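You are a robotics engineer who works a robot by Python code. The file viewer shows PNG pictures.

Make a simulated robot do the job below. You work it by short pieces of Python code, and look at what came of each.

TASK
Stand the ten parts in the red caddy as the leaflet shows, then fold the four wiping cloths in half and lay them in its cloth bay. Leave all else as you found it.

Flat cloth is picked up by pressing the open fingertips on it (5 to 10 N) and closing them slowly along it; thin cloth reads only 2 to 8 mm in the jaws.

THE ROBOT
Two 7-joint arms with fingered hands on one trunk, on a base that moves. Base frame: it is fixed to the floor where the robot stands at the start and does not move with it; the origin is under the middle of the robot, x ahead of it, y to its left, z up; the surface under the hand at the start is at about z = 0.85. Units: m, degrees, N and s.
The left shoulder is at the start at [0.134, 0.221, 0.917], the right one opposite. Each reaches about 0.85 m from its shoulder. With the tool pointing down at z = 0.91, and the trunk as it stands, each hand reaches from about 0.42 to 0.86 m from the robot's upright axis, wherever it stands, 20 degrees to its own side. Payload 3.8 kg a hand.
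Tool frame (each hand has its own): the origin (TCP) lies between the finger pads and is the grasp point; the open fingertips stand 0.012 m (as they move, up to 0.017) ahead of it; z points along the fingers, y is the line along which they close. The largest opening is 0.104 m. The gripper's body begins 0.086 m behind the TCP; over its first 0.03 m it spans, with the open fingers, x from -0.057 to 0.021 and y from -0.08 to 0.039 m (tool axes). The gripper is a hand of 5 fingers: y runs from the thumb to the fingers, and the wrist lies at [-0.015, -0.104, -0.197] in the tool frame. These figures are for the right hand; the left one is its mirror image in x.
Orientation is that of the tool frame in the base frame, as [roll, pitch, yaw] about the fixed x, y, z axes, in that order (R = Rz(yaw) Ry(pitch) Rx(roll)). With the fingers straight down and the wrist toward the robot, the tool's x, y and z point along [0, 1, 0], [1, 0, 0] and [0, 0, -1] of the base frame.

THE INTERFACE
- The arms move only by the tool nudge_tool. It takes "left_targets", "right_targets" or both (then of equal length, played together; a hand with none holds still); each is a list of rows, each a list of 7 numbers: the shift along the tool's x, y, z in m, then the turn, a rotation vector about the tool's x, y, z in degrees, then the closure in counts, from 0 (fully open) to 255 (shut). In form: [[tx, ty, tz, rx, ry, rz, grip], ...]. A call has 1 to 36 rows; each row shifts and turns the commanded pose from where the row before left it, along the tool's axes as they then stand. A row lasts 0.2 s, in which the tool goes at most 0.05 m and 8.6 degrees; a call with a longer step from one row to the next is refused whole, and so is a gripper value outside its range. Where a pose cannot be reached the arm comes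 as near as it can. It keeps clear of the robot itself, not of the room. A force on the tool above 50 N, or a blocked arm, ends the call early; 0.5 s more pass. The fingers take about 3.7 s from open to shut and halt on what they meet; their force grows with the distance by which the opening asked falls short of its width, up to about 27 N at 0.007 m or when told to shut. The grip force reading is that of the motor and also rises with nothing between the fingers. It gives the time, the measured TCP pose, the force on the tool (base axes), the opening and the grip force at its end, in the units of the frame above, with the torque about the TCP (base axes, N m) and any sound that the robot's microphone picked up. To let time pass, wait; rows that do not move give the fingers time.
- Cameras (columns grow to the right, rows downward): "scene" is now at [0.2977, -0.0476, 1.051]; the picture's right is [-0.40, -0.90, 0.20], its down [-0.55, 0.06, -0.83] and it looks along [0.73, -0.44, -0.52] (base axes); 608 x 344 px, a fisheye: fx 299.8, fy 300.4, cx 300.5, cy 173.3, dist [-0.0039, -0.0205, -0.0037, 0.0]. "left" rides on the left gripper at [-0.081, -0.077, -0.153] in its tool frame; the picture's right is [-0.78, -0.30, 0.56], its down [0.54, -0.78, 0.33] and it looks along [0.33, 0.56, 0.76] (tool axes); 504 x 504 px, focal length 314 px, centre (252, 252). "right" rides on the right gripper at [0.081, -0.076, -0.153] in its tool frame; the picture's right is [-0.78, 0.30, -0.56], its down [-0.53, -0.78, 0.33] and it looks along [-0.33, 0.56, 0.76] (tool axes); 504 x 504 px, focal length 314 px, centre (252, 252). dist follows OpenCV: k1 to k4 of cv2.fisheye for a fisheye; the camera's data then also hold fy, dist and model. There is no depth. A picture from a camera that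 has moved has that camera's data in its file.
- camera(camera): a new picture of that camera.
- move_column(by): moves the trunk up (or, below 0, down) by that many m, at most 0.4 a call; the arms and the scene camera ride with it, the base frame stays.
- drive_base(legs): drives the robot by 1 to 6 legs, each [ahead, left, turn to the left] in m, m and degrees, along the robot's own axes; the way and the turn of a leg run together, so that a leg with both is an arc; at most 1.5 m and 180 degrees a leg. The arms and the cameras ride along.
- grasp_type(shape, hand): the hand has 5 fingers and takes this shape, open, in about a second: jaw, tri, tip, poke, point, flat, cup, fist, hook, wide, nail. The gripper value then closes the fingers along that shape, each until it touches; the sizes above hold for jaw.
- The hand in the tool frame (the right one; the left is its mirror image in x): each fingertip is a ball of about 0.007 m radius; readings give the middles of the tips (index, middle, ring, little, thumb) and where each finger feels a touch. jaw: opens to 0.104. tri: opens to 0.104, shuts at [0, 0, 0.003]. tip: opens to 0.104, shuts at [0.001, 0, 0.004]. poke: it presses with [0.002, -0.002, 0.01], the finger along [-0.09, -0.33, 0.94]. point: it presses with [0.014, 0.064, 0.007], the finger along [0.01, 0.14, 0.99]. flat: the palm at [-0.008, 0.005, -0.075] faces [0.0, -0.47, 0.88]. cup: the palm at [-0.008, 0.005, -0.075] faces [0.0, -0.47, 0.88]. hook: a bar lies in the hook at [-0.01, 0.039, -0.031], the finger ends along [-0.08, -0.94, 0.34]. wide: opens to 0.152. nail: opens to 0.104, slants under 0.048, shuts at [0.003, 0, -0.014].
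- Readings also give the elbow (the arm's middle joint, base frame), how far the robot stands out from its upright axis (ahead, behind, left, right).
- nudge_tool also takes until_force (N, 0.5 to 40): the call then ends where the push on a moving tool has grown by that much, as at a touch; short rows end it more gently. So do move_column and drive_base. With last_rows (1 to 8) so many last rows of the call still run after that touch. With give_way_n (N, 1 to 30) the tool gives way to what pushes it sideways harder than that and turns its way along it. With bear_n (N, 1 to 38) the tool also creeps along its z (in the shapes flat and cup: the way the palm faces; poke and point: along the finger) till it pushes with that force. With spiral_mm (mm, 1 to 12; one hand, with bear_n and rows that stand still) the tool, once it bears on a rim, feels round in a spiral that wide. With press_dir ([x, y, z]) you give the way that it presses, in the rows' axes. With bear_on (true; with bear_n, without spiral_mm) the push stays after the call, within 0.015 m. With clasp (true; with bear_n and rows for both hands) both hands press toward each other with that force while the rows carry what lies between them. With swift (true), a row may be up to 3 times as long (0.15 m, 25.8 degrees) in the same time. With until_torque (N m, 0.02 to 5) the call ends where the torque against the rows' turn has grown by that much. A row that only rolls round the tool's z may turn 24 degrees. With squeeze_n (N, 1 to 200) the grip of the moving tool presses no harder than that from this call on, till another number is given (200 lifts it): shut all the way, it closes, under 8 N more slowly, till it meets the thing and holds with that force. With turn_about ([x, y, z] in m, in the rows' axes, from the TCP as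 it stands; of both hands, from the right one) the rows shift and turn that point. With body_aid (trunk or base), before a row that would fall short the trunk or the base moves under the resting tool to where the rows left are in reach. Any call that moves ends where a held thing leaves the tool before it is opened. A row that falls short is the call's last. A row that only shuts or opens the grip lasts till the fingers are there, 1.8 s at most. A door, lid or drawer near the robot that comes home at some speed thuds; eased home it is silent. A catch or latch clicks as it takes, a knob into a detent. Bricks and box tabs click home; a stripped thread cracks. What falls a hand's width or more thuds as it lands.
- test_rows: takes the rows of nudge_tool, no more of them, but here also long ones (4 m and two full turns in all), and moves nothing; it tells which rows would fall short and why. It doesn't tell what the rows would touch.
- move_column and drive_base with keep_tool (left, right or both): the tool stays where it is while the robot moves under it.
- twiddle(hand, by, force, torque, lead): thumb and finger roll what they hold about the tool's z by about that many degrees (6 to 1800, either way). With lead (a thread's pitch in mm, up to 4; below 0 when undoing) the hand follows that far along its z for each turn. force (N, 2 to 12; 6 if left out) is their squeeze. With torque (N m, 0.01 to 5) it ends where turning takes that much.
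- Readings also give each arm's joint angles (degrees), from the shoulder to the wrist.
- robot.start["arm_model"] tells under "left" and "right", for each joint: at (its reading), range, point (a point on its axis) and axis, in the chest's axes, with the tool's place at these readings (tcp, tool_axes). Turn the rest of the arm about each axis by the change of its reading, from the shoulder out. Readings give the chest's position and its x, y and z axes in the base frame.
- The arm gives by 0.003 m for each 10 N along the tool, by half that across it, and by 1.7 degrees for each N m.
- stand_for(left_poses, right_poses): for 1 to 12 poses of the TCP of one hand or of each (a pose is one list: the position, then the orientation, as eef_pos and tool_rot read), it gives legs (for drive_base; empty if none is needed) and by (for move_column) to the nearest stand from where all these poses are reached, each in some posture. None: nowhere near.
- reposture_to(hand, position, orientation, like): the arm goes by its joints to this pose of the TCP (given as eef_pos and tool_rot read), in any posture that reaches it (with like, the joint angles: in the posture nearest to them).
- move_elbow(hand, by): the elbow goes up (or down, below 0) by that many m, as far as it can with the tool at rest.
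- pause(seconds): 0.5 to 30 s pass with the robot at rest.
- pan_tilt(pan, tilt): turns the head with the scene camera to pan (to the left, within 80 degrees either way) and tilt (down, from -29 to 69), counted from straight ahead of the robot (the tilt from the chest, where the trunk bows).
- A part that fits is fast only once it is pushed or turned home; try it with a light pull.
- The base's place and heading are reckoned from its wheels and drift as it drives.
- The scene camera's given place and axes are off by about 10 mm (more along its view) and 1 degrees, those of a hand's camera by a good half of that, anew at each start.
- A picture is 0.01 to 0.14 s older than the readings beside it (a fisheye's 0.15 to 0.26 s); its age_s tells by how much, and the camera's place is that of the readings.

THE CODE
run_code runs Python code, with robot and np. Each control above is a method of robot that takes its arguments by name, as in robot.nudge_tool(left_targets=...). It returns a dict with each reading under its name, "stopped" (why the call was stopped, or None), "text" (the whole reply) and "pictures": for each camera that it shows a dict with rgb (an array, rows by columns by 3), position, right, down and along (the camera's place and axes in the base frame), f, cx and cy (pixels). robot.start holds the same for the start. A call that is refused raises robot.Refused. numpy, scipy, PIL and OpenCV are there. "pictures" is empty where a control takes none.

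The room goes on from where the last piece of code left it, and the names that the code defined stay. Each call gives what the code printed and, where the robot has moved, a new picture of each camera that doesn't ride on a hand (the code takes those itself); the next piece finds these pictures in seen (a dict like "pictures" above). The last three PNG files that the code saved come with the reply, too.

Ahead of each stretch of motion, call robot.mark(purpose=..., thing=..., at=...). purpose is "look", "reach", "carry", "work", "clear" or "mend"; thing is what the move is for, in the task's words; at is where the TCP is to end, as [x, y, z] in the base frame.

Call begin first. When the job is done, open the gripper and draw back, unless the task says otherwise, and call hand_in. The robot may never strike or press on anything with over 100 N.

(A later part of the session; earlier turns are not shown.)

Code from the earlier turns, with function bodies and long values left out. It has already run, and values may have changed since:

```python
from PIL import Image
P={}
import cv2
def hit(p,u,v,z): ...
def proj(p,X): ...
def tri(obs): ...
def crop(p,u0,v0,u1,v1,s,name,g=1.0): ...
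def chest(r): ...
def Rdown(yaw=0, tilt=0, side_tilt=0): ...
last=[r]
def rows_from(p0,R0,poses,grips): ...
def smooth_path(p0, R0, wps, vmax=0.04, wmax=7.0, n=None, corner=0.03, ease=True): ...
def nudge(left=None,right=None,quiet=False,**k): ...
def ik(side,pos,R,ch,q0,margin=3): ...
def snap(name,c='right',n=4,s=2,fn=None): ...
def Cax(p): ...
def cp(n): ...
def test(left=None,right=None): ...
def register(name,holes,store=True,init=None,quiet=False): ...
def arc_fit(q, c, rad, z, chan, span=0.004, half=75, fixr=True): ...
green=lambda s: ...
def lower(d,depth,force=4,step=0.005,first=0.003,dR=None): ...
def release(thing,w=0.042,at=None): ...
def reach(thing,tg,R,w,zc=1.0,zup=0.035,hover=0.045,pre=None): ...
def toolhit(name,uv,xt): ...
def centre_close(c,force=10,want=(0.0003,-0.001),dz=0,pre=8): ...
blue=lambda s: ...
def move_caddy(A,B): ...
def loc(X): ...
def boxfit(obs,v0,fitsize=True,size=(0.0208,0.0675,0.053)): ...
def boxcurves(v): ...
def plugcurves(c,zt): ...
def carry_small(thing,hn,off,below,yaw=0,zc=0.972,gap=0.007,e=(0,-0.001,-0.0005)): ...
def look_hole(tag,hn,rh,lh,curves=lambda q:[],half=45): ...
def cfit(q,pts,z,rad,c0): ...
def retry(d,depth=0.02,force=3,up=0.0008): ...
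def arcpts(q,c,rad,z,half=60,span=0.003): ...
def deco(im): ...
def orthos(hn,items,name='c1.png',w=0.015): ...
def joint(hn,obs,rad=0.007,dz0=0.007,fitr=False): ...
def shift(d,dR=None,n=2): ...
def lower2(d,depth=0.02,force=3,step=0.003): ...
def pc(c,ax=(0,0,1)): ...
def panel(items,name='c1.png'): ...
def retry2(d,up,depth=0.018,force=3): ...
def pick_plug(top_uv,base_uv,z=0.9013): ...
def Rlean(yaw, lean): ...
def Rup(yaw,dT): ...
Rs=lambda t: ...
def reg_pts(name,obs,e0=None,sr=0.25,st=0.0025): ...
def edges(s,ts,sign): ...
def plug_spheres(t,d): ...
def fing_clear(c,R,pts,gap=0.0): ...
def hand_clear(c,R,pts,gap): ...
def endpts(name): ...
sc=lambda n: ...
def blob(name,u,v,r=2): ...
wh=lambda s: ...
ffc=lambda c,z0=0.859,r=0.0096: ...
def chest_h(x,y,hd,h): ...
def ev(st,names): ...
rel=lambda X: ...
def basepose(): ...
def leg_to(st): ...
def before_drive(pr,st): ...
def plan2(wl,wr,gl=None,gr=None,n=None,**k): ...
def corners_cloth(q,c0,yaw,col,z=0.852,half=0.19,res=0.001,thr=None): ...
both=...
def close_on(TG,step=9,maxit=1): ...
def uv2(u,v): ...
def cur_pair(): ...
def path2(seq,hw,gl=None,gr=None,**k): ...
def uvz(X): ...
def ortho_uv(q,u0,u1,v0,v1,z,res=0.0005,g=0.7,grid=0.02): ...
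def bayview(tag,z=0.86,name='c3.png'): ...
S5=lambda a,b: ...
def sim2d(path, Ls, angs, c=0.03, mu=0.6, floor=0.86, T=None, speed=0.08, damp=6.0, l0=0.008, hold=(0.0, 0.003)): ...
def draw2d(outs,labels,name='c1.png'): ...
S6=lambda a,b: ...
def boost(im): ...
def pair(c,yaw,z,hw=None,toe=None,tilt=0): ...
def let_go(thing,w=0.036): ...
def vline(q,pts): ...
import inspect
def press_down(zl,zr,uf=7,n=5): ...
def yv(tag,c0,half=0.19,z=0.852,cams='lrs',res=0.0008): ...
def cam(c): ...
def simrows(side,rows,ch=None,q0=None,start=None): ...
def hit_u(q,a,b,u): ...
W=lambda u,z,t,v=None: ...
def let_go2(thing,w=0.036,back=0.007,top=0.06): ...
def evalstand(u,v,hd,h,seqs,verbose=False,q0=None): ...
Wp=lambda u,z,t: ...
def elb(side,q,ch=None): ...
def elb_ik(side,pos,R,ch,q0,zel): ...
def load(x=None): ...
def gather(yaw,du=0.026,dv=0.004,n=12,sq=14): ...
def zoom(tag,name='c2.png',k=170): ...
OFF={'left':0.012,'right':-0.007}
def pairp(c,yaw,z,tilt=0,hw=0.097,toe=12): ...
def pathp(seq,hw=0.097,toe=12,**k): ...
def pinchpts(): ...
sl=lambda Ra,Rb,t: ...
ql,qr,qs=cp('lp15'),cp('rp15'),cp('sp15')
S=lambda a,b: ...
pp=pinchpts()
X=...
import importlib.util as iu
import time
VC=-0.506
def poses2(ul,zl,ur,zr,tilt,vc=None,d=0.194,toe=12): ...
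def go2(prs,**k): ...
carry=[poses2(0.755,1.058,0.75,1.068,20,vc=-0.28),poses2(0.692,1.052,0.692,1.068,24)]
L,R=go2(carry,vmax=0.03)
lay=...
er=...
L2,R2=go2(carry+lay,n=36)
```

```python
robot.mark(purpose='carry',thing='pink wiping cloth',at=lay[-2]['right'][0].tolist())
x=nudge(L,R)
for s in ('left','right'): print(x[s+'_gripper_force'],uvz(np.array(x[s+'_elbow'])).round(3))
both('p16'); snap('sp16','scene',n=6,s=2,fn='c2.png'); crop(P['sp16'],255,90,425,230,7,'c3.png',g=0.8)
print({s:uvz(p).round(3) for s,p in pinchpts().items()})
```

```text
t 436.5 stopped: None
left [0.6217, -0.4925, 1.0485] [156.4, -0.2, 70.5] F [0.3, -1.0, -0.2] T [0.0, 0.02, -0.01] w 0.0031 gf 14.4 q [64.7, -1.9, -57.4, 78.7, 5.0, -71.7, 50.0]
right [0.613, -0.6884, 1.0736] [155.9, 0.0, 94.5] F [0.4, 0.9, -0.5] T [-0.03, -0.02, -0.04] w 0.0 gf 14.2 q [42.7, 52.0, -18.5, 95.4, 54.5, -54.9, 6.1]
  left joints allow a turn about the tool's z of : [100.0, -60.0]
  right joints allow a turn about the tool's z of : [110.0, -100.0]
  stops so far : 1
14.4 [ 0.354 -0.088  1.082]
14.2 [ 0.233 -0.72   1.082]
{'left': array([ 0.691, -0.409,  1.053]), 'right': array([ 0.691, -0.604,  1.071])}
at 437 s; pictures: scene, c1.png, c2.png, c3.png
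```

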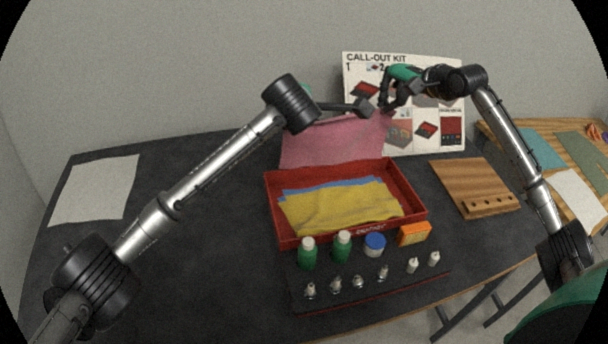

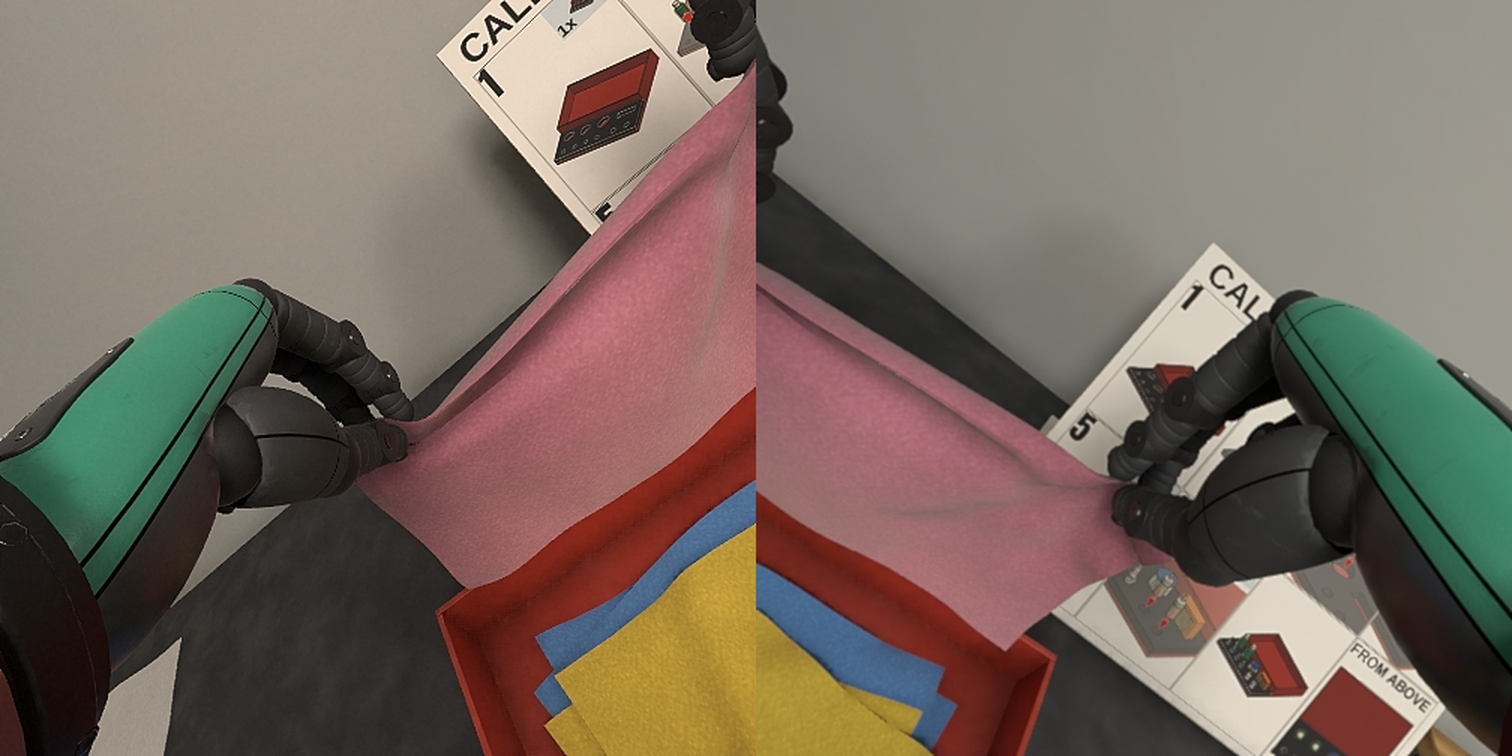

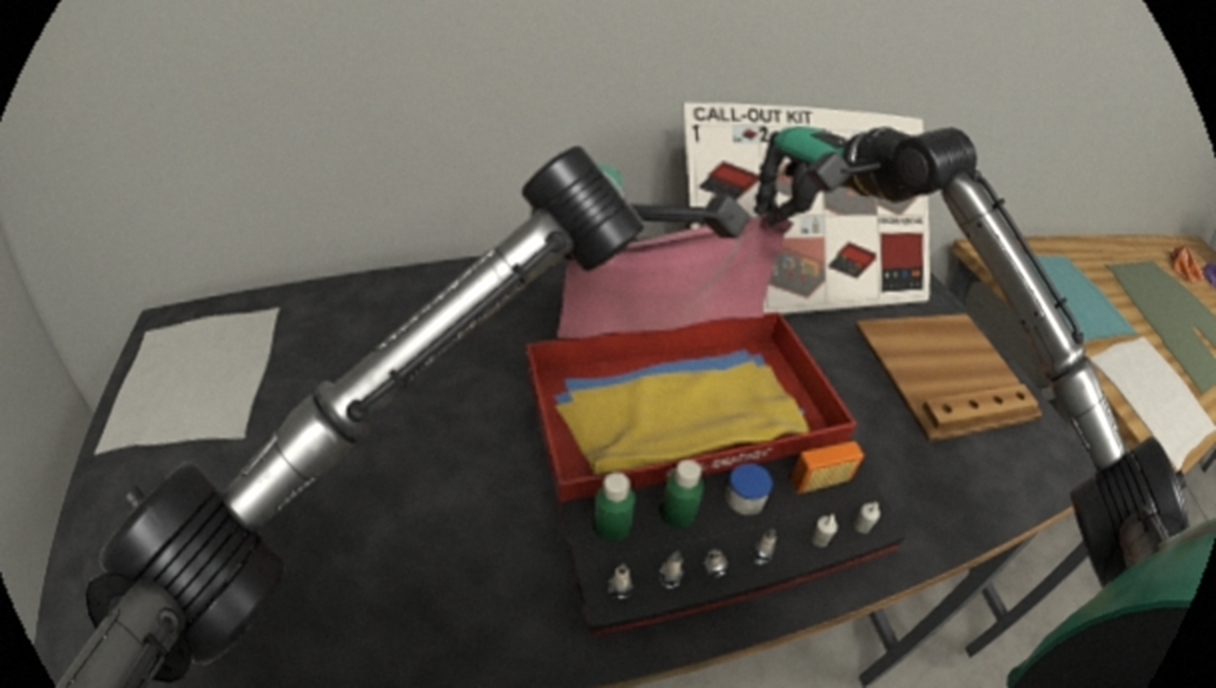

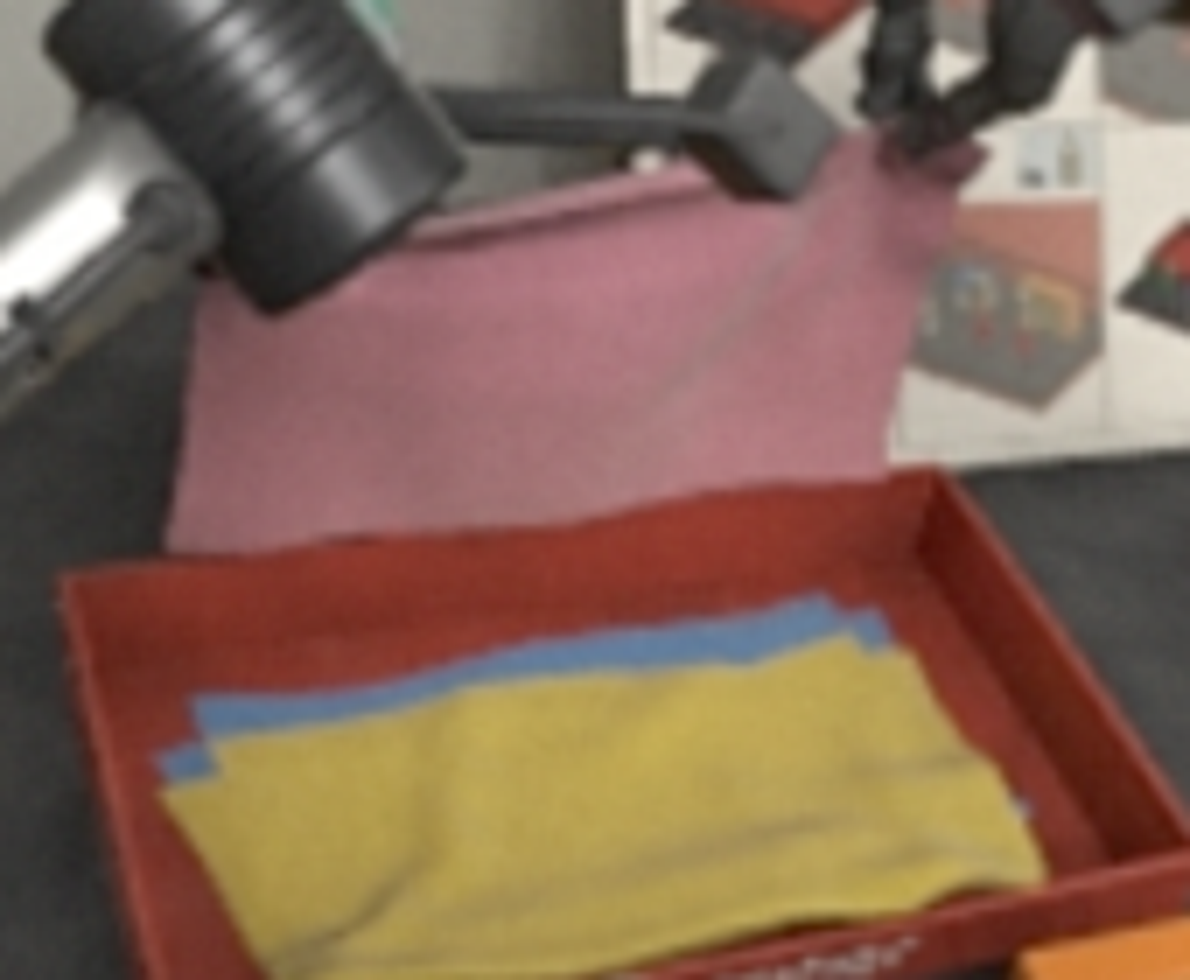

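```python
ql,qr,qs=cp('lp16'),cp('rp16'),cp('sp16')
S=lambda a,b:(qs,255+a/7-0.5,90+b/7-0.5)
for nm,obs in (('FL',[(ql,470/1.5,589/1.5),S(165,550)]),('FR',[(qr,(1005-756)/1.5,651/1.5),S(885,480)])):
    X,er=tri(obs); print(nm,uvz(X).round(3),er)
sh=[(165,550),(250,552),(330,540),(400,532),(480,528),(560,523),(640,505),(720,488),(800,480),(885,480)]
def hem3d(q,pts,sh):
    out=[]
    for a,b in pts:
        zs=np.arange(0.88,0.98,0.001); best=None
        A=np.array([S(*p)[1:] for p in sh])
        for z in zs:
            X=hit(q,a,b,z); uv=proj(qs,X); d=abs(uv[1]-np.interp(uv[0],A[:,0],A[:,1]))
            if best is None or d<best[0]: best=(d,X)
        out.append(uvz(best[1]).round(3))
    return out
print(hem3d(ql,[(a/1.5,b/1.5) for a,b in ((500,578),(560,537),(660,470),(752,390))],sh))
print(hem3d(qr,[((a-756)/1.5,b/1.5) for a,b in ((760,495),(830,540),(900,572),(950,612))],sh))
print('rim',[uvz(hit(ql,a/1.5,b/1.5,0.904)).round(3) for a,b in ((437,611),)],uvz(hit(qr,(1055-756)/1.5,657/1.5,0.904)).round(3),uvz(tri([(ql,437/1.5,611/1.5),S(60,575)])[0]).round(3),uvz(tri([(qr,(1055-756)/1.5,657/1.5),S(940,468)])[0]).round(3))
for nm,obs in (('yelTL',[(ql,553/1.5,672/1.5),S(205,742)]),('blueTL',[(ql,535/1.5,637/1.5),S(193,700)]),('yelR',[(qr,(922-756)/1.5,714/1.5),S(852,634)])):
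    X,er=tri(obs); print(nm,uvz(X).round(3),er)
```

```text
FL [ 0.704 -0.369  0.921] [array([0.3, 0.1]), array([-0.1, -0.1])]
FR [ 0.697 -0.628  0.917] [array([-0.8, -2.2]), array([0.7, 0.2])]
[array([ 0.698, -0.388,  0.922]), array([ 0.697, -0.429,  0.922]), array([ 0.698, -0.493,  0.917]), array([ 0.705, -0.556,  0.916])]
[array([ 0.687, -0.481,  0.927]), array([ 0.687, -0.519,  0.928]), array([ 0.695, -0.556,  0.925]), array([ 0.69 , -0.589,  0.928])]
rim [array([ 0.718, -0.336,  0.904])] [ 0.716 -0.665  0.904] [ 0.719 -0.335  0.903] [ 0.719 -0.665  0.901]
yelTL [ 0.671 -0.375  0.865] [array([0.4, 0.1]), array([-0.1, -0.1])]
blueTL [ 0.693 -0.375  0.863] [array([0.6, 0.2]), array([-0.2, -0.2])]
yelR [ 0.671 -0.614  0.868] [array([-1. , -3.2]), array([0.9, 0.3])]
at 437 s; pictures: none, as the robot has not moved
```

```python
import mujoco
def toy(path,L1,L2,c=0.012,l0=0.006,speed=0.07,nsn=7,mu=0.9,release=True):
    rho=0.01/l0; m=rho*l0; k=rho*9.81*c**3/l0; dmp=k*0.02
    def chain(nm,L,x):
        n=int(round(L/l0)); s=''
        for i in range(n):
            s+=f'<body name="{nm}{i}" pos="{x if i==0 else 0} 0 {0 if i==0 else -l0}"><joint axis="0 1 0" stiffness="{k}" damping="{dmp}" armature="{2e-7}"/><geom type="capsule" fromto="0 0 0 0 0 {-l0}" size="0.0009" mass="{m}" friction="{mu}" priority="0"/>'
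        return s+'</body>'*n,n
    a,na=chain('f',L1,-0.0012); b,nb=chain('b',L2,0.0012); u0,z0,t0=path[0]
    xml=f'''<mujoco><option timestep="0.0003" integrator="implicitfast" cone="elliptic" impratio="5"/><default><geom solref="0.002 1" solimp="0.95 0.99 0.0005"/></default><worldbody>
    <geom type="plane" pos="0 0 0.86" size="1 1 .1" friction="0.3" priority="1"/>
    <geom type="box" pos="0.625 0 0.855" size="0.065 0.05 0.008" friction="{mu}"/><geom type="box" pos="0.607 0 0.855" size="0.064 0.05 0.0115" friction="{mu}"/>
    <geom type="box" pos="0.7165 0 0.88" size="0.0025 0.05 0.024" friction="0.3" priority="1"/>
    <body name="p" mocap="true" pos="{u0} 0 {z0}">{a}{b}</body></worldbody></mujoco>'''
    M=mujoco.MjModel.from_xml_string(xml); D=mujoco.MjData(M)
    pa=np.array(path,float); s=np.r_[0,np.cumsum(np.linalg.norm(np.diff(pa[:,:2],axis=0),axis=1)/speed+0.05)]+0.4
    ids=[[M.body(f'f{i}').id for i in range(na)],[M.body(f'b{i}').id for i in range(nb)]]
    sn=[]; nxt=list(s[1:])+[s[-1]+0.5]
    while nxt:
        t=D.time; u,z,tl=[np.interp(t,s,pa[:,j]) for j in range(3)]
        D.mocap_pos[0]=[u,0,z]; h=np.radians(-tl)/2; D.mocap_quat[0]=[np.cos(h),0,np.sin(h),0]
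        mujoco.mj_step(M,D)
        if t>=nxt[0]:
            nxt.pop(0); sn.append([np.vstack([D.xpos[I][:,[0,2]],(D.xpos[I[-1]]-D.xmat[I[-1]].reshape(3,3)[:,2]*l0)[[0,2]]]) for I in ids])
    return sn
def drawtoy(res,name='c1.png',cols=3):
    ims=[]
    for lab,sn in res:
        im=np.full((330,450,3),255,np.uint8); T=lambda p:(int((p[0]-0.52)*2000),int((1.02-p[1])*2000))
        cv2.line(im,T((0.52,0.86)),T((0.74,0.86)),(150,150,150),1); cv2.line(im,T((0.714,0.86)),T((0.714,0.904)),(150,150,150),2)
        for j,(f,b) in enumerate(sn):
            lastj=j==len(sn)-1
            for X,col in ((f,(220,0,0) if lastj else (255,170,170)),(b,(0,0,220) if lastj else (170,170,255))):
                cv2.polylines(im,[np.array([T(p) for p in X])],False,col,2 if lastj else 1)
        cv2.putText(im,lab+' d=%.0f'%((sn[-1][0][-1,0]-sn[-1][1][-1,0])*1000),(4,14),0,0.45,(0,0,0),1); ims.append(im)
    while len(ims)%cols: ims.append(ims[0]*0+255)
    Image.fromarray(np.vstack([np.hstack(ims[i:i+cols]) for i in range(0,len(ims),cols)])).save(name)
t_=time.time(); res=[]
pR=[(0.695,1.03,22),(0.693,1.015,22),(0.665,0.99,20),(0.70,0.965,22),(0.65,0.925,15),(0.60,0.888,5)]
pL=[(0.695,1.01,22),(0.693,0.995,22),(0.67,0.976,20),(0.695,0.972,22),(0.65,0.932,15),(0.60,0.888,5)]
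for nm,pth,L1,L2 in (('R',pR,0.15,0.093),('L',pL,0.13,0.103)):
    for c in (0.008,0.012,0.018): res.append((f'{nm} c={c}',toy(pth,L1,L2,c)))
drawtoy(res); print(time.time()-t_)
```

```text
14.035607099533081
at 437 s; pictures: c1.png
```

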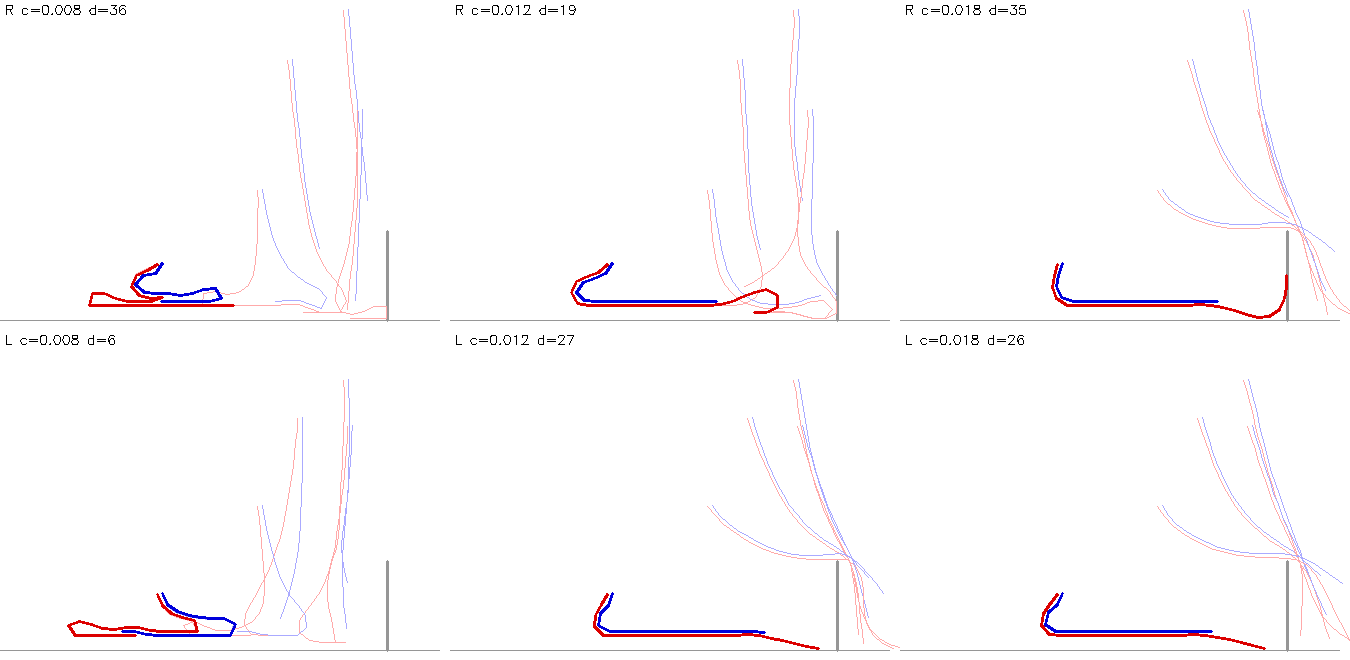

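```python
src=inspect.getsource(toy)
src=src.replace("mujoco.mj_step(M,D)","D.qfrc_applied[:]=0; mujoco.mj_mulM(M,D,tmp,D.qvel); D.qfrc_applied[:]=-(25 if t<0.4 else air)*tmp; mujoco.mj_step(M,D)").replace("sn=[];","sn=[]; tmp=np.zeros(M.nv);").replace("release=True","air=2.0").replace("h=np.radians(-tl)/2","h=np.radians(-tl*min(1,t/0.2))/2")
exec(src)
t_=time.time(); res=[]
def mk(L1,L2,uH=0.69,lead=0.03,over=0.0):
    zs=0.863
    return [(uH,1.07,10),(uH,zs+L1+0.004,10),(uH-0.012,zs+L1-0.002,10),(uH-lead-0.012,zs+max(L1-lead,L2+0.004),10),(uH+over,zs+L2+0.006,10),(uH+over-0.02,zs+L2-0.004,10),(uH+over-0.06,zs+L2-0.045,10),(uH+over-L2,0.886,4)]
for nm,L1,L2 in (('R',0.15,0.093),('M',0.14,0.098),('L',0.13,0.103)):
    for c in (0.008,0.012,0.018): res.append((f'{nm} c={c}',toy(mk(L1,L2),L1,L2,c,speed=0.05)))
drawtoy(res); print(time.time()-t_)
```

```text
25.979822397232056
at 437 s; pictures: c1.png
```

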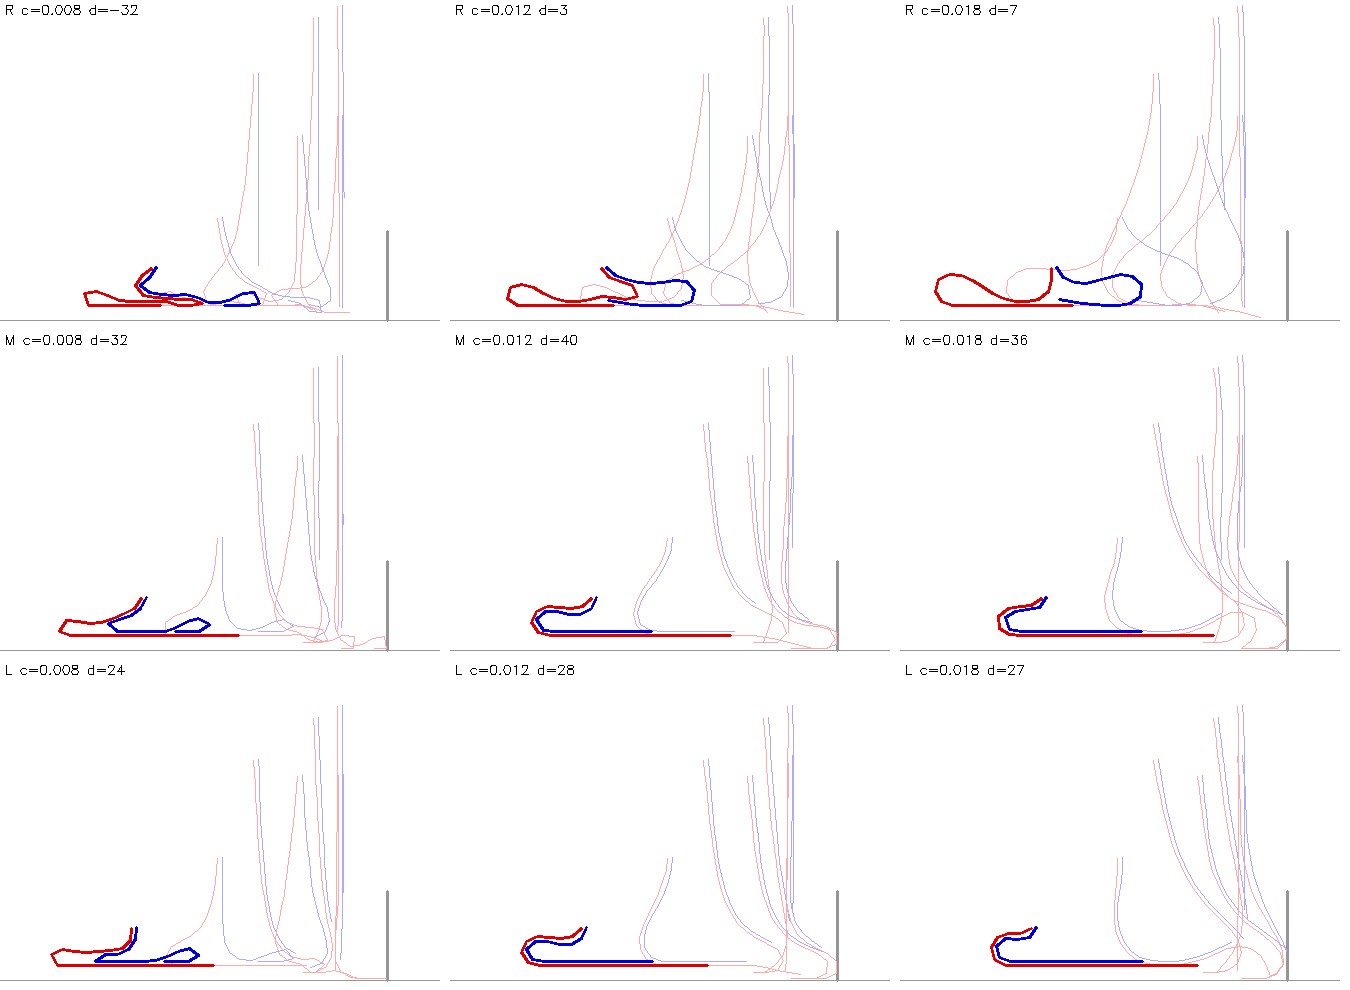

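```python
src2=src.replace("T((0.52","T((0.52")
exec(src2)
t_=time.time(); res=[]
def mkR(zr=0.977,ur=0.69,ub=0.595,zb=0.975):
    return [(0.765,1.07,20),(0.765,1.025,20),(0.70,1.008,18),(ub,zb,12),(ur,zr,15),(ur-0.035,zr-0.017,12),(ur-0.075,zr-0.048,8),(0.57,0.89,4)]
for nm,pth in (('a',mkR()),('b',mkR(0.972,0.70)),('c',mkR(0.985,0.68))):
    for c in (0.009,0.013,0.02): res.append((f'{nm} c={c}',toy(pth,0.15,0.093,c,speed=0.06)[2:]))
drawtoy(res); print(time.time()-t_)
```

```text
27.370503664016724
at 437 s; pictures: c1.png
```

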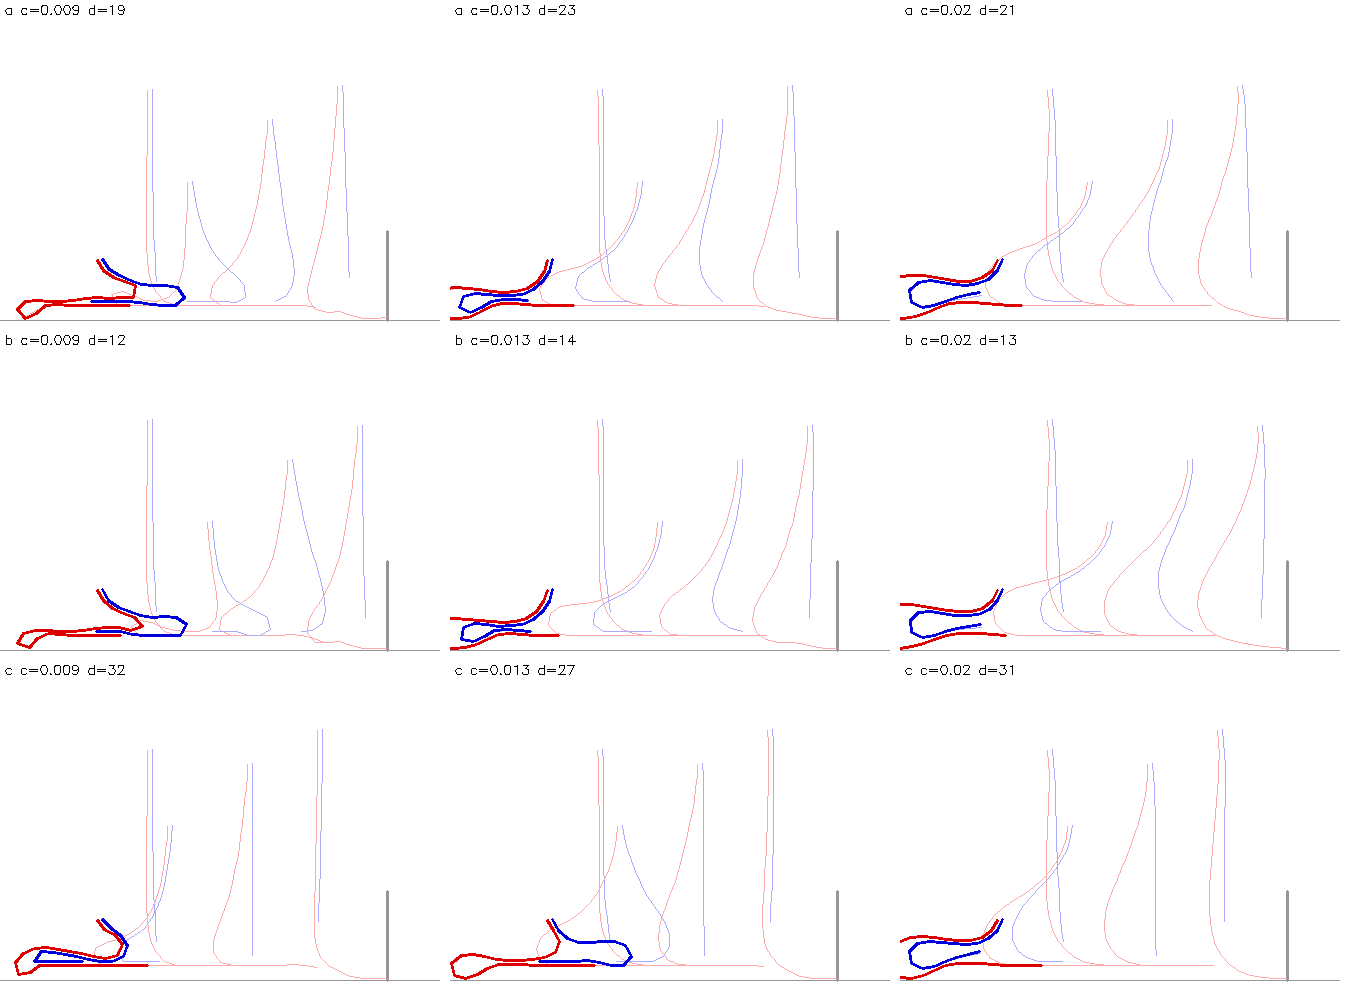

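```python
def toy(path,L1,L2,c=0.012,l0=0.006,speed=0.07,mu=0.9,air=2.0,mufl=0.3,stack=((0.625,0.065,0.863),(0.607,0.064,0.8665))):
    rho=0.01/l0; m=rho*l0; k=rho*9.81*c**3/l0; dmp=k*0.02
    def chain(nm,L,x):
        n=int(round(L/l0)); s=''
        for i in range(n):
            s+=f'<body name="{nm}{i}" pos="{x if i==0 else 0} 0 {0 if i==0 else -l0}"><joint axis="0 1 0" stiffness="{k}" damping="{dmp}" armature="2e-7"/><geom type="capsule" fromto="0 0 0 0 0 {-l0}" size="0.0009" mass="{m}" friction="{mu}"/>'
        return s+'</body>'*n,n
    a,na=chain('f',L1,-0.0012); b,nb=chain('b',L2,0.0012); u0,z0,t0=path[0]
    st=''.join(f'<geom type="box" pos="{u} 0 0.85" size="{h} 0.05 {z-0.85}" friction="{mu}"/>' for u,h,z in stack)
    xml=f'''<mujoco><option timestep="0.0003" integrator="implicitfast" cone="elliptic" impratio="10"/><default><geom solref="0.002 1" solimp="0.95 0.99 0.0005"/></default><worldbody>
    <geom type="plane" pos="0 0 0.86" size="1 1 .1" friction="{mufl}" priority="1"/>{st}
    <geom type="box" pos="0.7165 0 0.88" size="0.0025 0.05 0.024" friction="{mufl}" priority="1"/>
    <body name="p"><joint type="slide" axis="1 0 0" armature="1e4"/><joint type="slide" axis="0 0 1" armature="1e4"/><joint axis="0 -1 0" armature="100"/><inertial pos="0 0 0" mass="0.001" diaginertia="1e-6 1e-6 1e-6"/>{a}{b}</body></worldbody></mujoco>'''
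    M=mujoco.MjModel.from_xml_string(xml); D=mujoco.MjData(M); dt=0.0003
    pa=np.array(path,float); s=np.r_[0,np.cumsum(np.linalg.norm(np.diff(pa[:,:2],axis=0),axis=1)/speed+0.05)]+0.4
    ts=np.arange(0,s[-1]+0.7,dt); Q=np.stack([np.interp(ts,s,pa[:,j]) for j in range(3)],1); Q[:,2]=np.radians(Q[:,2])*np.minimum(1,ts/0.2)
    from scipy.ndimage import gaussian_filter1d
    Q=gaussian_filter1d(Q,0.05/dt,axis=0,mode='nearest'); Vq=np.gradient(Q,dt,axis=0); Aq=np.gradient(Vq,dt,axis=0)
    ids=[[M.body(f'f{i}').id for i in range(na)],[M.body(f'b{i}').id for i in range(nb)]]
    sn=[]; nxt=list(s[1:-1])+[s[-1]+0.5]; tmp=np.zeros(M.nv); D.qpos[:3]=Q[0]; mujoco.mj_forward(M,D); arm=np.array([1e4,1e4,100])
    for i,t in enumerate(ts):
        D.qpos[:3]=Q[i]; D.qvel[:3]=Vq[i]
        mujoco.mj_mulM(M,D,tmp,D.qvel); D.qfrc_applied[:]=-(25 if t<0.4 else air)*tmp; D.qfrc_applied[:3]=arm*Aq[i]
        mujoco.mj_step(M,D)
        if t>=nxt[0]:
            nxt.pop(0); sn.append([np.vstack([D.xpos[I][:,[0,2]],(D.xpos[I[-1]]-D.xmat[I[-1]].reshape(3,3)[:,2]*l0)[[0,2]]]) for I in ids])
            if not nxt: break
    return sn
t_=time.time(); res=[]
for nm,pth in (('rim',mkR()),('direct',mk(0.15,0.093))):
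    for c in (0.009,0.013,0.02): res.append((f'R {nm} c={c}',toy(pth,0.15,0.093,c,speed=0.06)[2:]))
for c in (0.009,0.013,0.02): res.append((f'L direct c={c}',toy(mk(0.13,0.103),0.13,0.103,c,speed=0.06)[2:]))
drawtoy(res); print(time.time()-t_)
```

```text
35.89965081214905
at 437 s; pictures: c1.png
```

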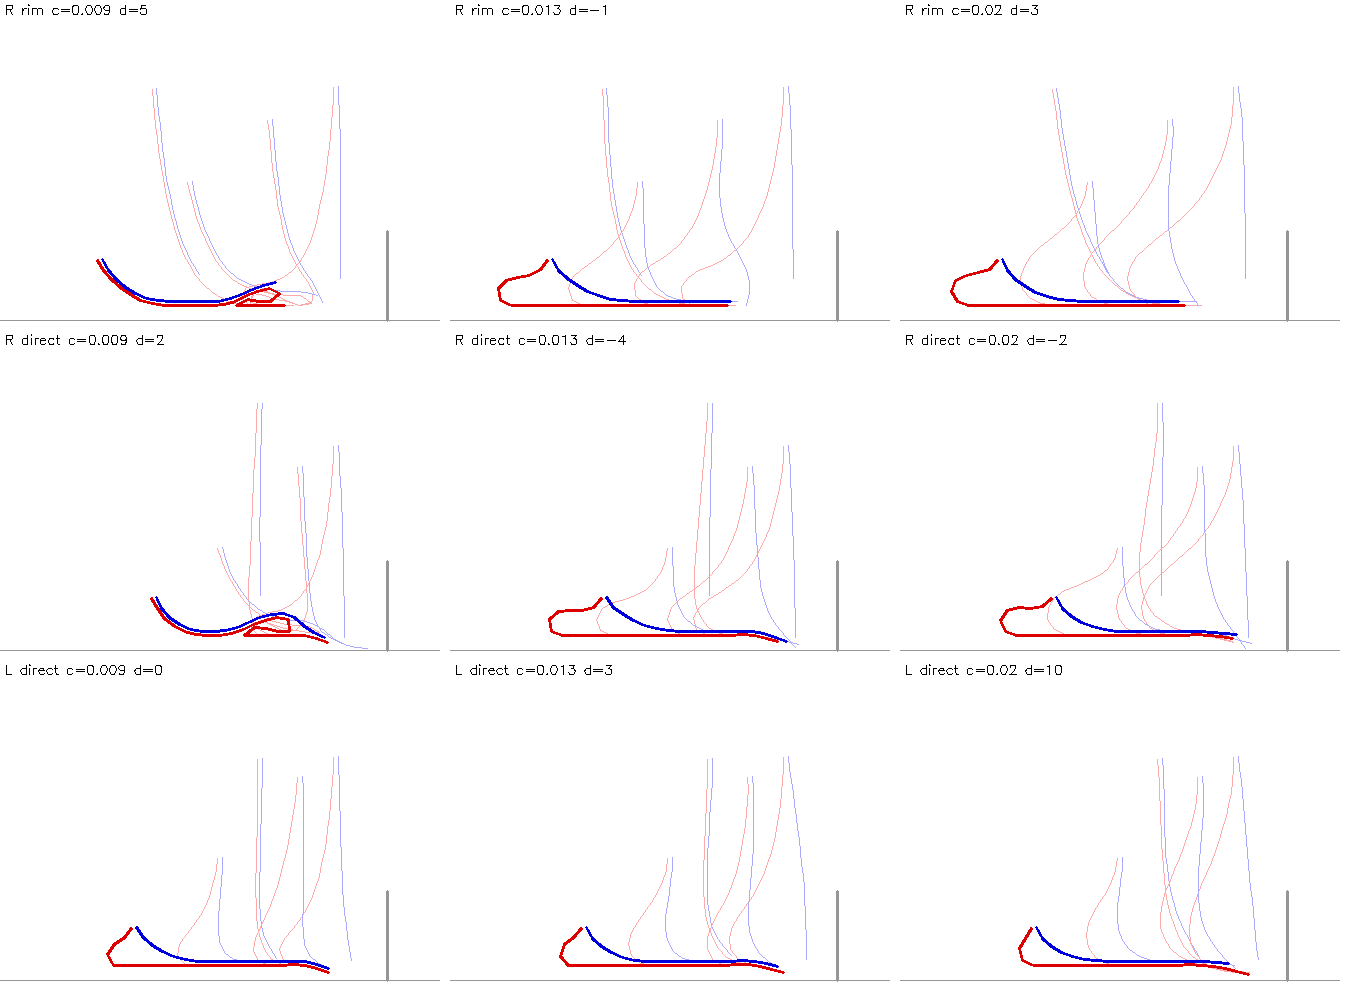

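```python
def mk2(L1,L2,uH=0.692,over=-0.008,zs=0.862):
    return [(uH,1.07,15),(uH,zs+L1+0.008,15),(uH-0.016,zs+L1-0.003,15),(uH-0.038,zs+max(L1-0.026,L2+0.008),15),(uH+over,zs+L2+0.010,15),(uH+over-0.024,zs+L2-0.002,14),(uH+over-0.06,zs+L2-0.036,10),(uH+over-L2-0.004,0.889,4)]
t_=time.time(); res=[]
for L1,L2,d1,d2 in ((0.152,0.094,0.0,0.0),(0.152,0.094,-0.006,0.008),(0.152,0.094,0.004,-0.008),(0.132,0.103,-0.004,0.006)):
    for c in (0.009,0.012,0.02): res.append((f'{L1+d1:.3f}/{L2+d2:.3f} c={c}',toy(mk2(L1,L2),L1+d1,L2+d2,c,speed=0.06)[2:]))
drawtoy(res); print(time.time()-t_)
```

```text
42.37105846405029
at 437 s; pictures: c1.png
```

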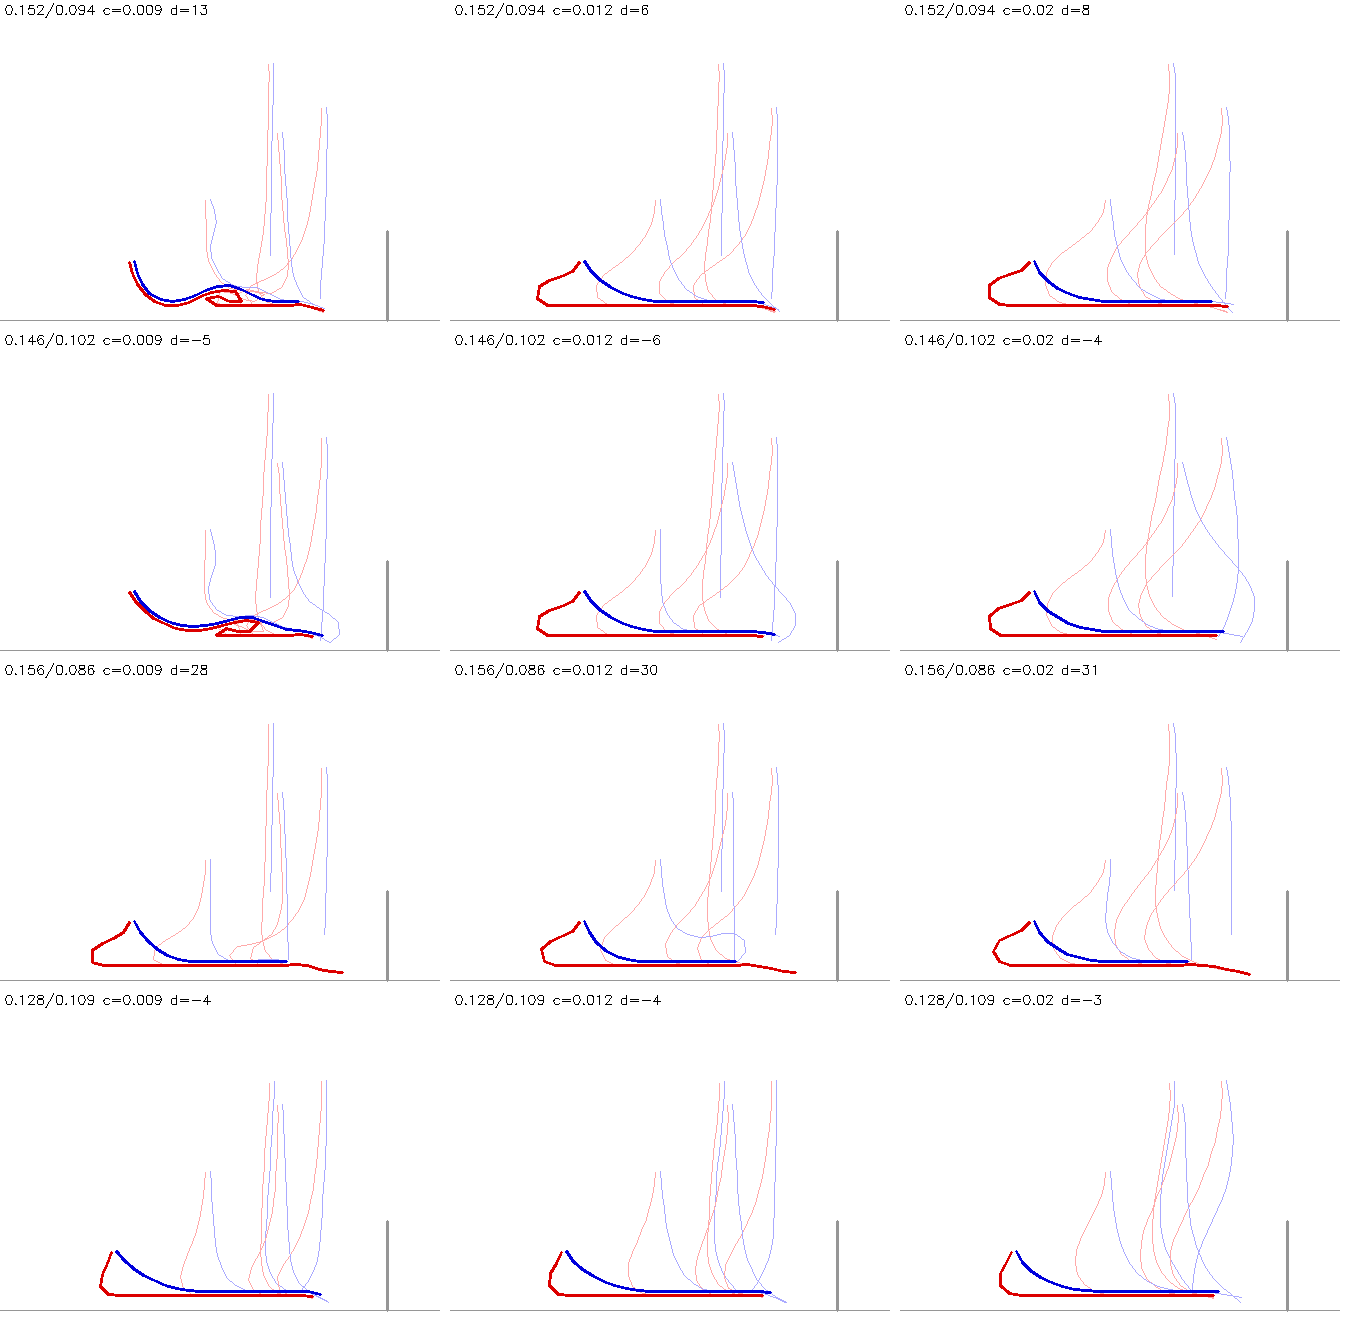

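```python
VC=-0.504
st1=[poses2(0.692,1.003,0.692,1.022,17),poses2(0.675,0.991,0.675,1.010,15),poses2(0.653,0.975,0.653,0.988,15)]
L,R=go2(st1,vmax=0.012,corner=0.005); print(len(L))
if test(L,R):
    x=nudge(L,R); print({s:uvz(p).round(3) for s,p in pinchpts().items()})
    both('p17'); snap('sp17','scene',n=6,s=0); crop(P['sp17'],255,110,425,250,7,'c3.png',g=0.8)
```

```text
13
TEST: every row is in reach
t 439.5 stopped: None
left [0.5836, -0.4847, 0.9715] [164.8, -0.1, 70.3] F [0.0, -0.4, -0.4] T [-0.05, -0.02, -0.02] w 0.0031 gf 13.9 q [60.3, 0.7, -62.5, 81.2, 8.9, -74.1, 53.3]
right [0.5766, -0.6803, 0.9896] [164.7, 0.3, 94.3] F [0.4, 0.7, -0.5] T [-0.02, -0.01, -0.04] w 0.0 gf 14.2 q [33.6, 54.6, -19.9, 98.9, 53.0, -55.2, 9.1]
  left joints allow a turn about the tool's z of : [110.0, -60.0]
  right joints allow a turn about the tool's z of : [190.0, -120.0]
  stops so far : 1
{'left': array([ 0.653, -0.407,  0.975]), 'right': array([ 0.654, -0.601,  0.988])}
at 440 s; pictures: scene, c1.png, c3.png
```

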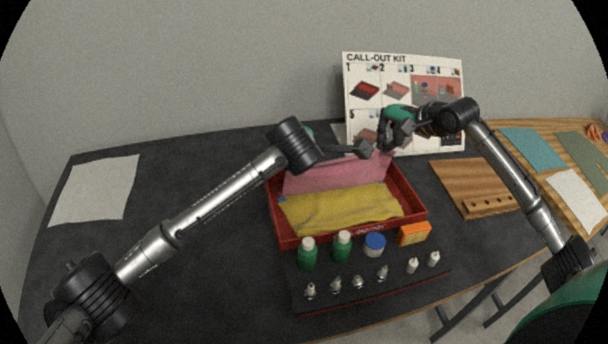

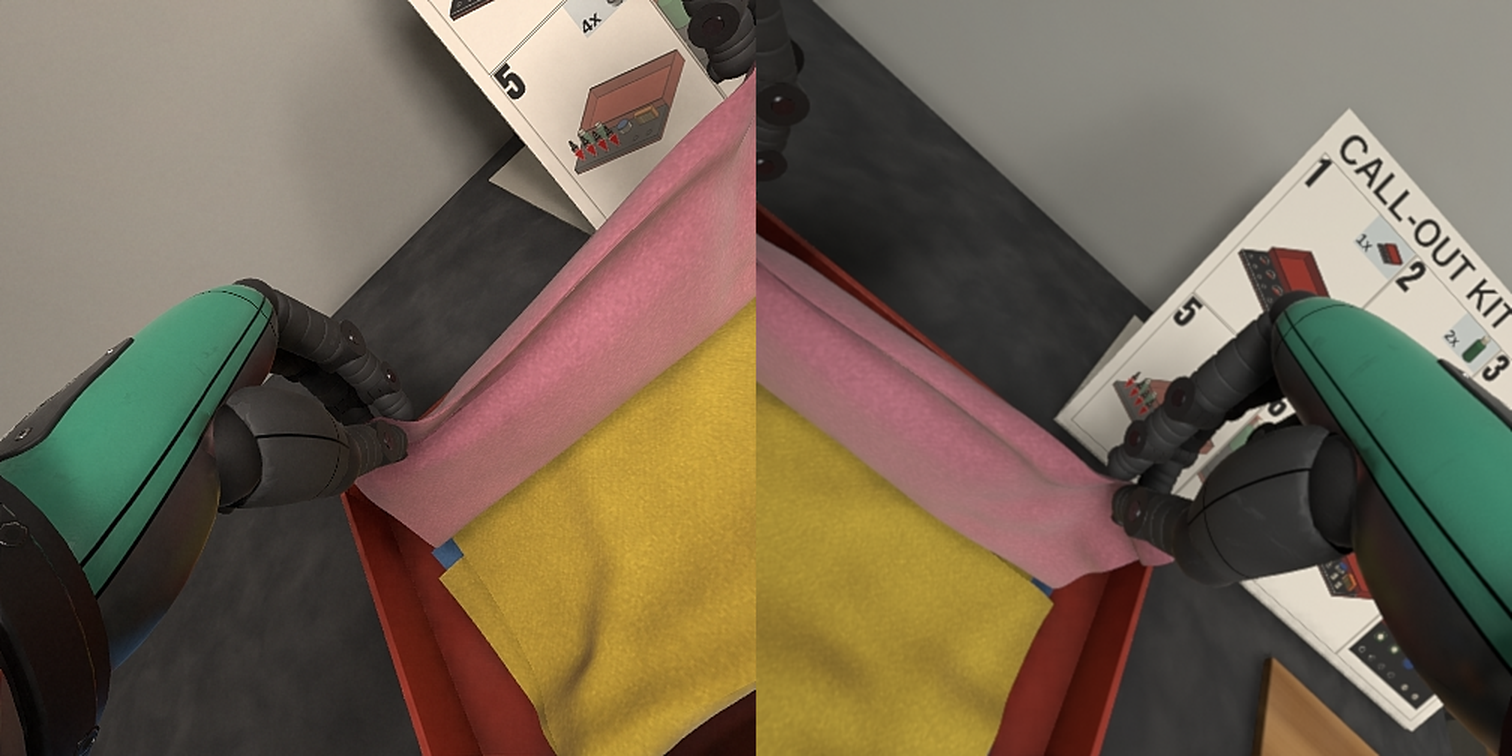

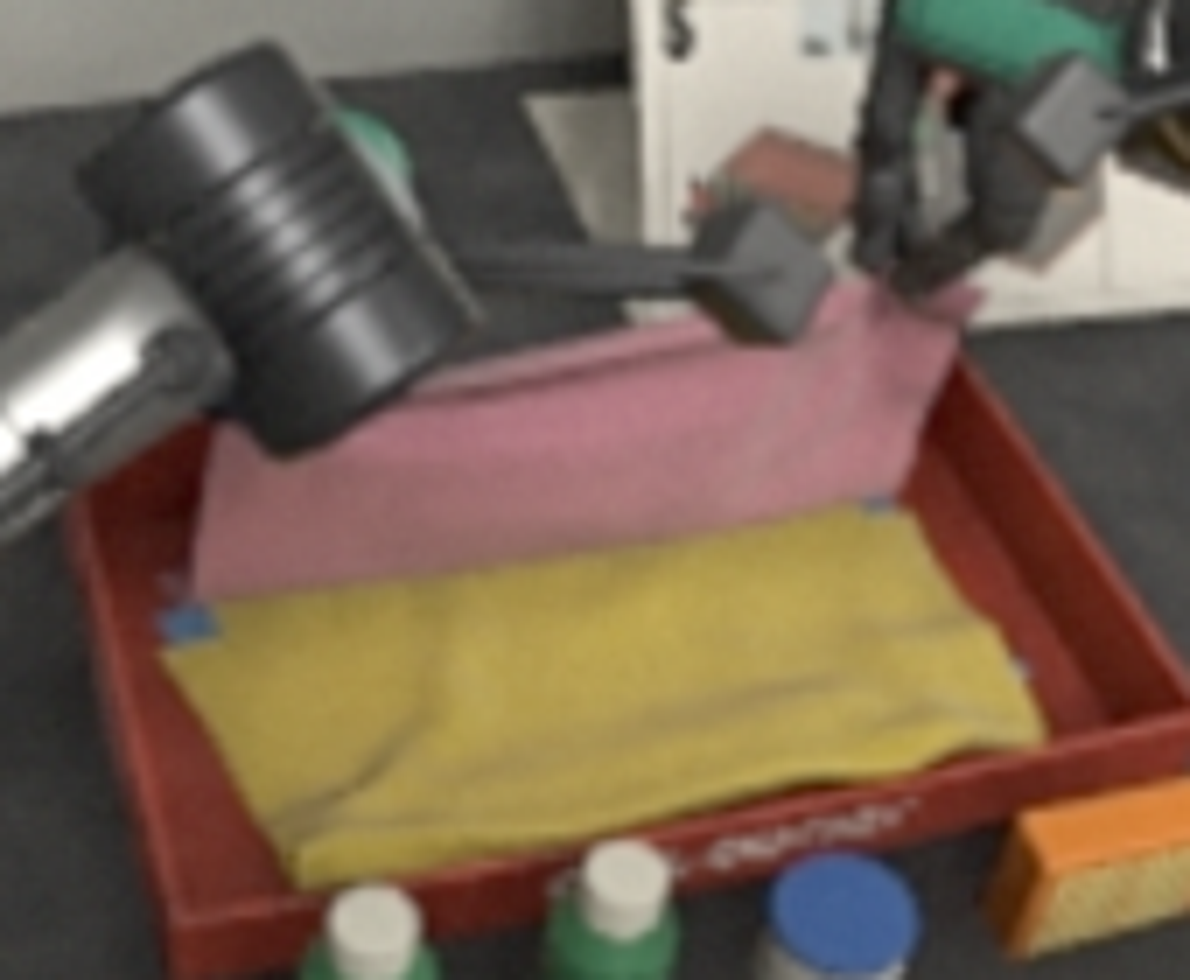

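```python
st2=[poses2(0.683,0.977,0.684,0.967,15),poses2(0.659,0.964,0.660,0.955,14),poses2(0.623,0.930,0.624,0.921,10),poses2(0.582,0.892,0.587,0.892,4)]
L1_,R1_=go2(st2[:1],vmax=0.011)
def go2_from(start,prs,**k):
    n=max(len(smooth_path(*start[s],[p[s] for p in prs],**k)) for s in ('left','right'))
    return [rows_from(*start[s],smooth_path(*start[s],[p[s] for p in prs],n=n,**k),[255]*n) for s in ('left','right')]
L2_,R2_=go2_from(st2[0],st2[1:],vmax=0.013,corner=0.006)
L,R=L1_+L2_,R1_+R2_; print(len(L))
if test(L,R):
    x=nudge(L,R); print({s:uvz(p).round(3) for s,p in pinchpts().items()},[uvz(np.array(x[s+'_elbow'])).round(3) for s in ('left','right')])
    both('p18'); snap('sp18','scene',n=6,s=0); crop(P['sp18'],255,120,425,260,7,'c2.png',g=0.8); bayview('p18',z=0.87)
```

```text
21
TEST: every row is in reach
t 444.3 stopped: None
left [0.5122, -0.4763, 0.8915] [176.0, 0.1, 70.8] F [0.0, -0.6, 0.1] T [0.0, -0.01, -0.01] w 0.0031 gf 14.0 q [52.3, 1.4, -65.5, 85.3, 10.7, -80.0, 55.6]
right [0.5096, -0.6722, 0.8924] [176.0, 0.0, 95.0] F [0.4, 0.7, -0.2] T [-0.01, 0.02, -0.03] w 0.0 gf 13.7 q [21.3, 58.8, -20.9, 103.2, 53.0, -55.0, 11.9]
  left joints allow a turn about the tool's z of : [110.0, -50.0]
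  right joints allow a turn about the tool's z of : [100.0, -170.0]
  stops so far : 1
{'left': array([ 0.582, -0.408,  0.892]), 'right': array([ 0.586, -0.601,  0.892])} [array([ 0.319, -0.073,  1.024]), array([ 0.168, -0.739,  1.067])]
at 444 s; pictures: scene, c1.png, c2.png, c3.png
```

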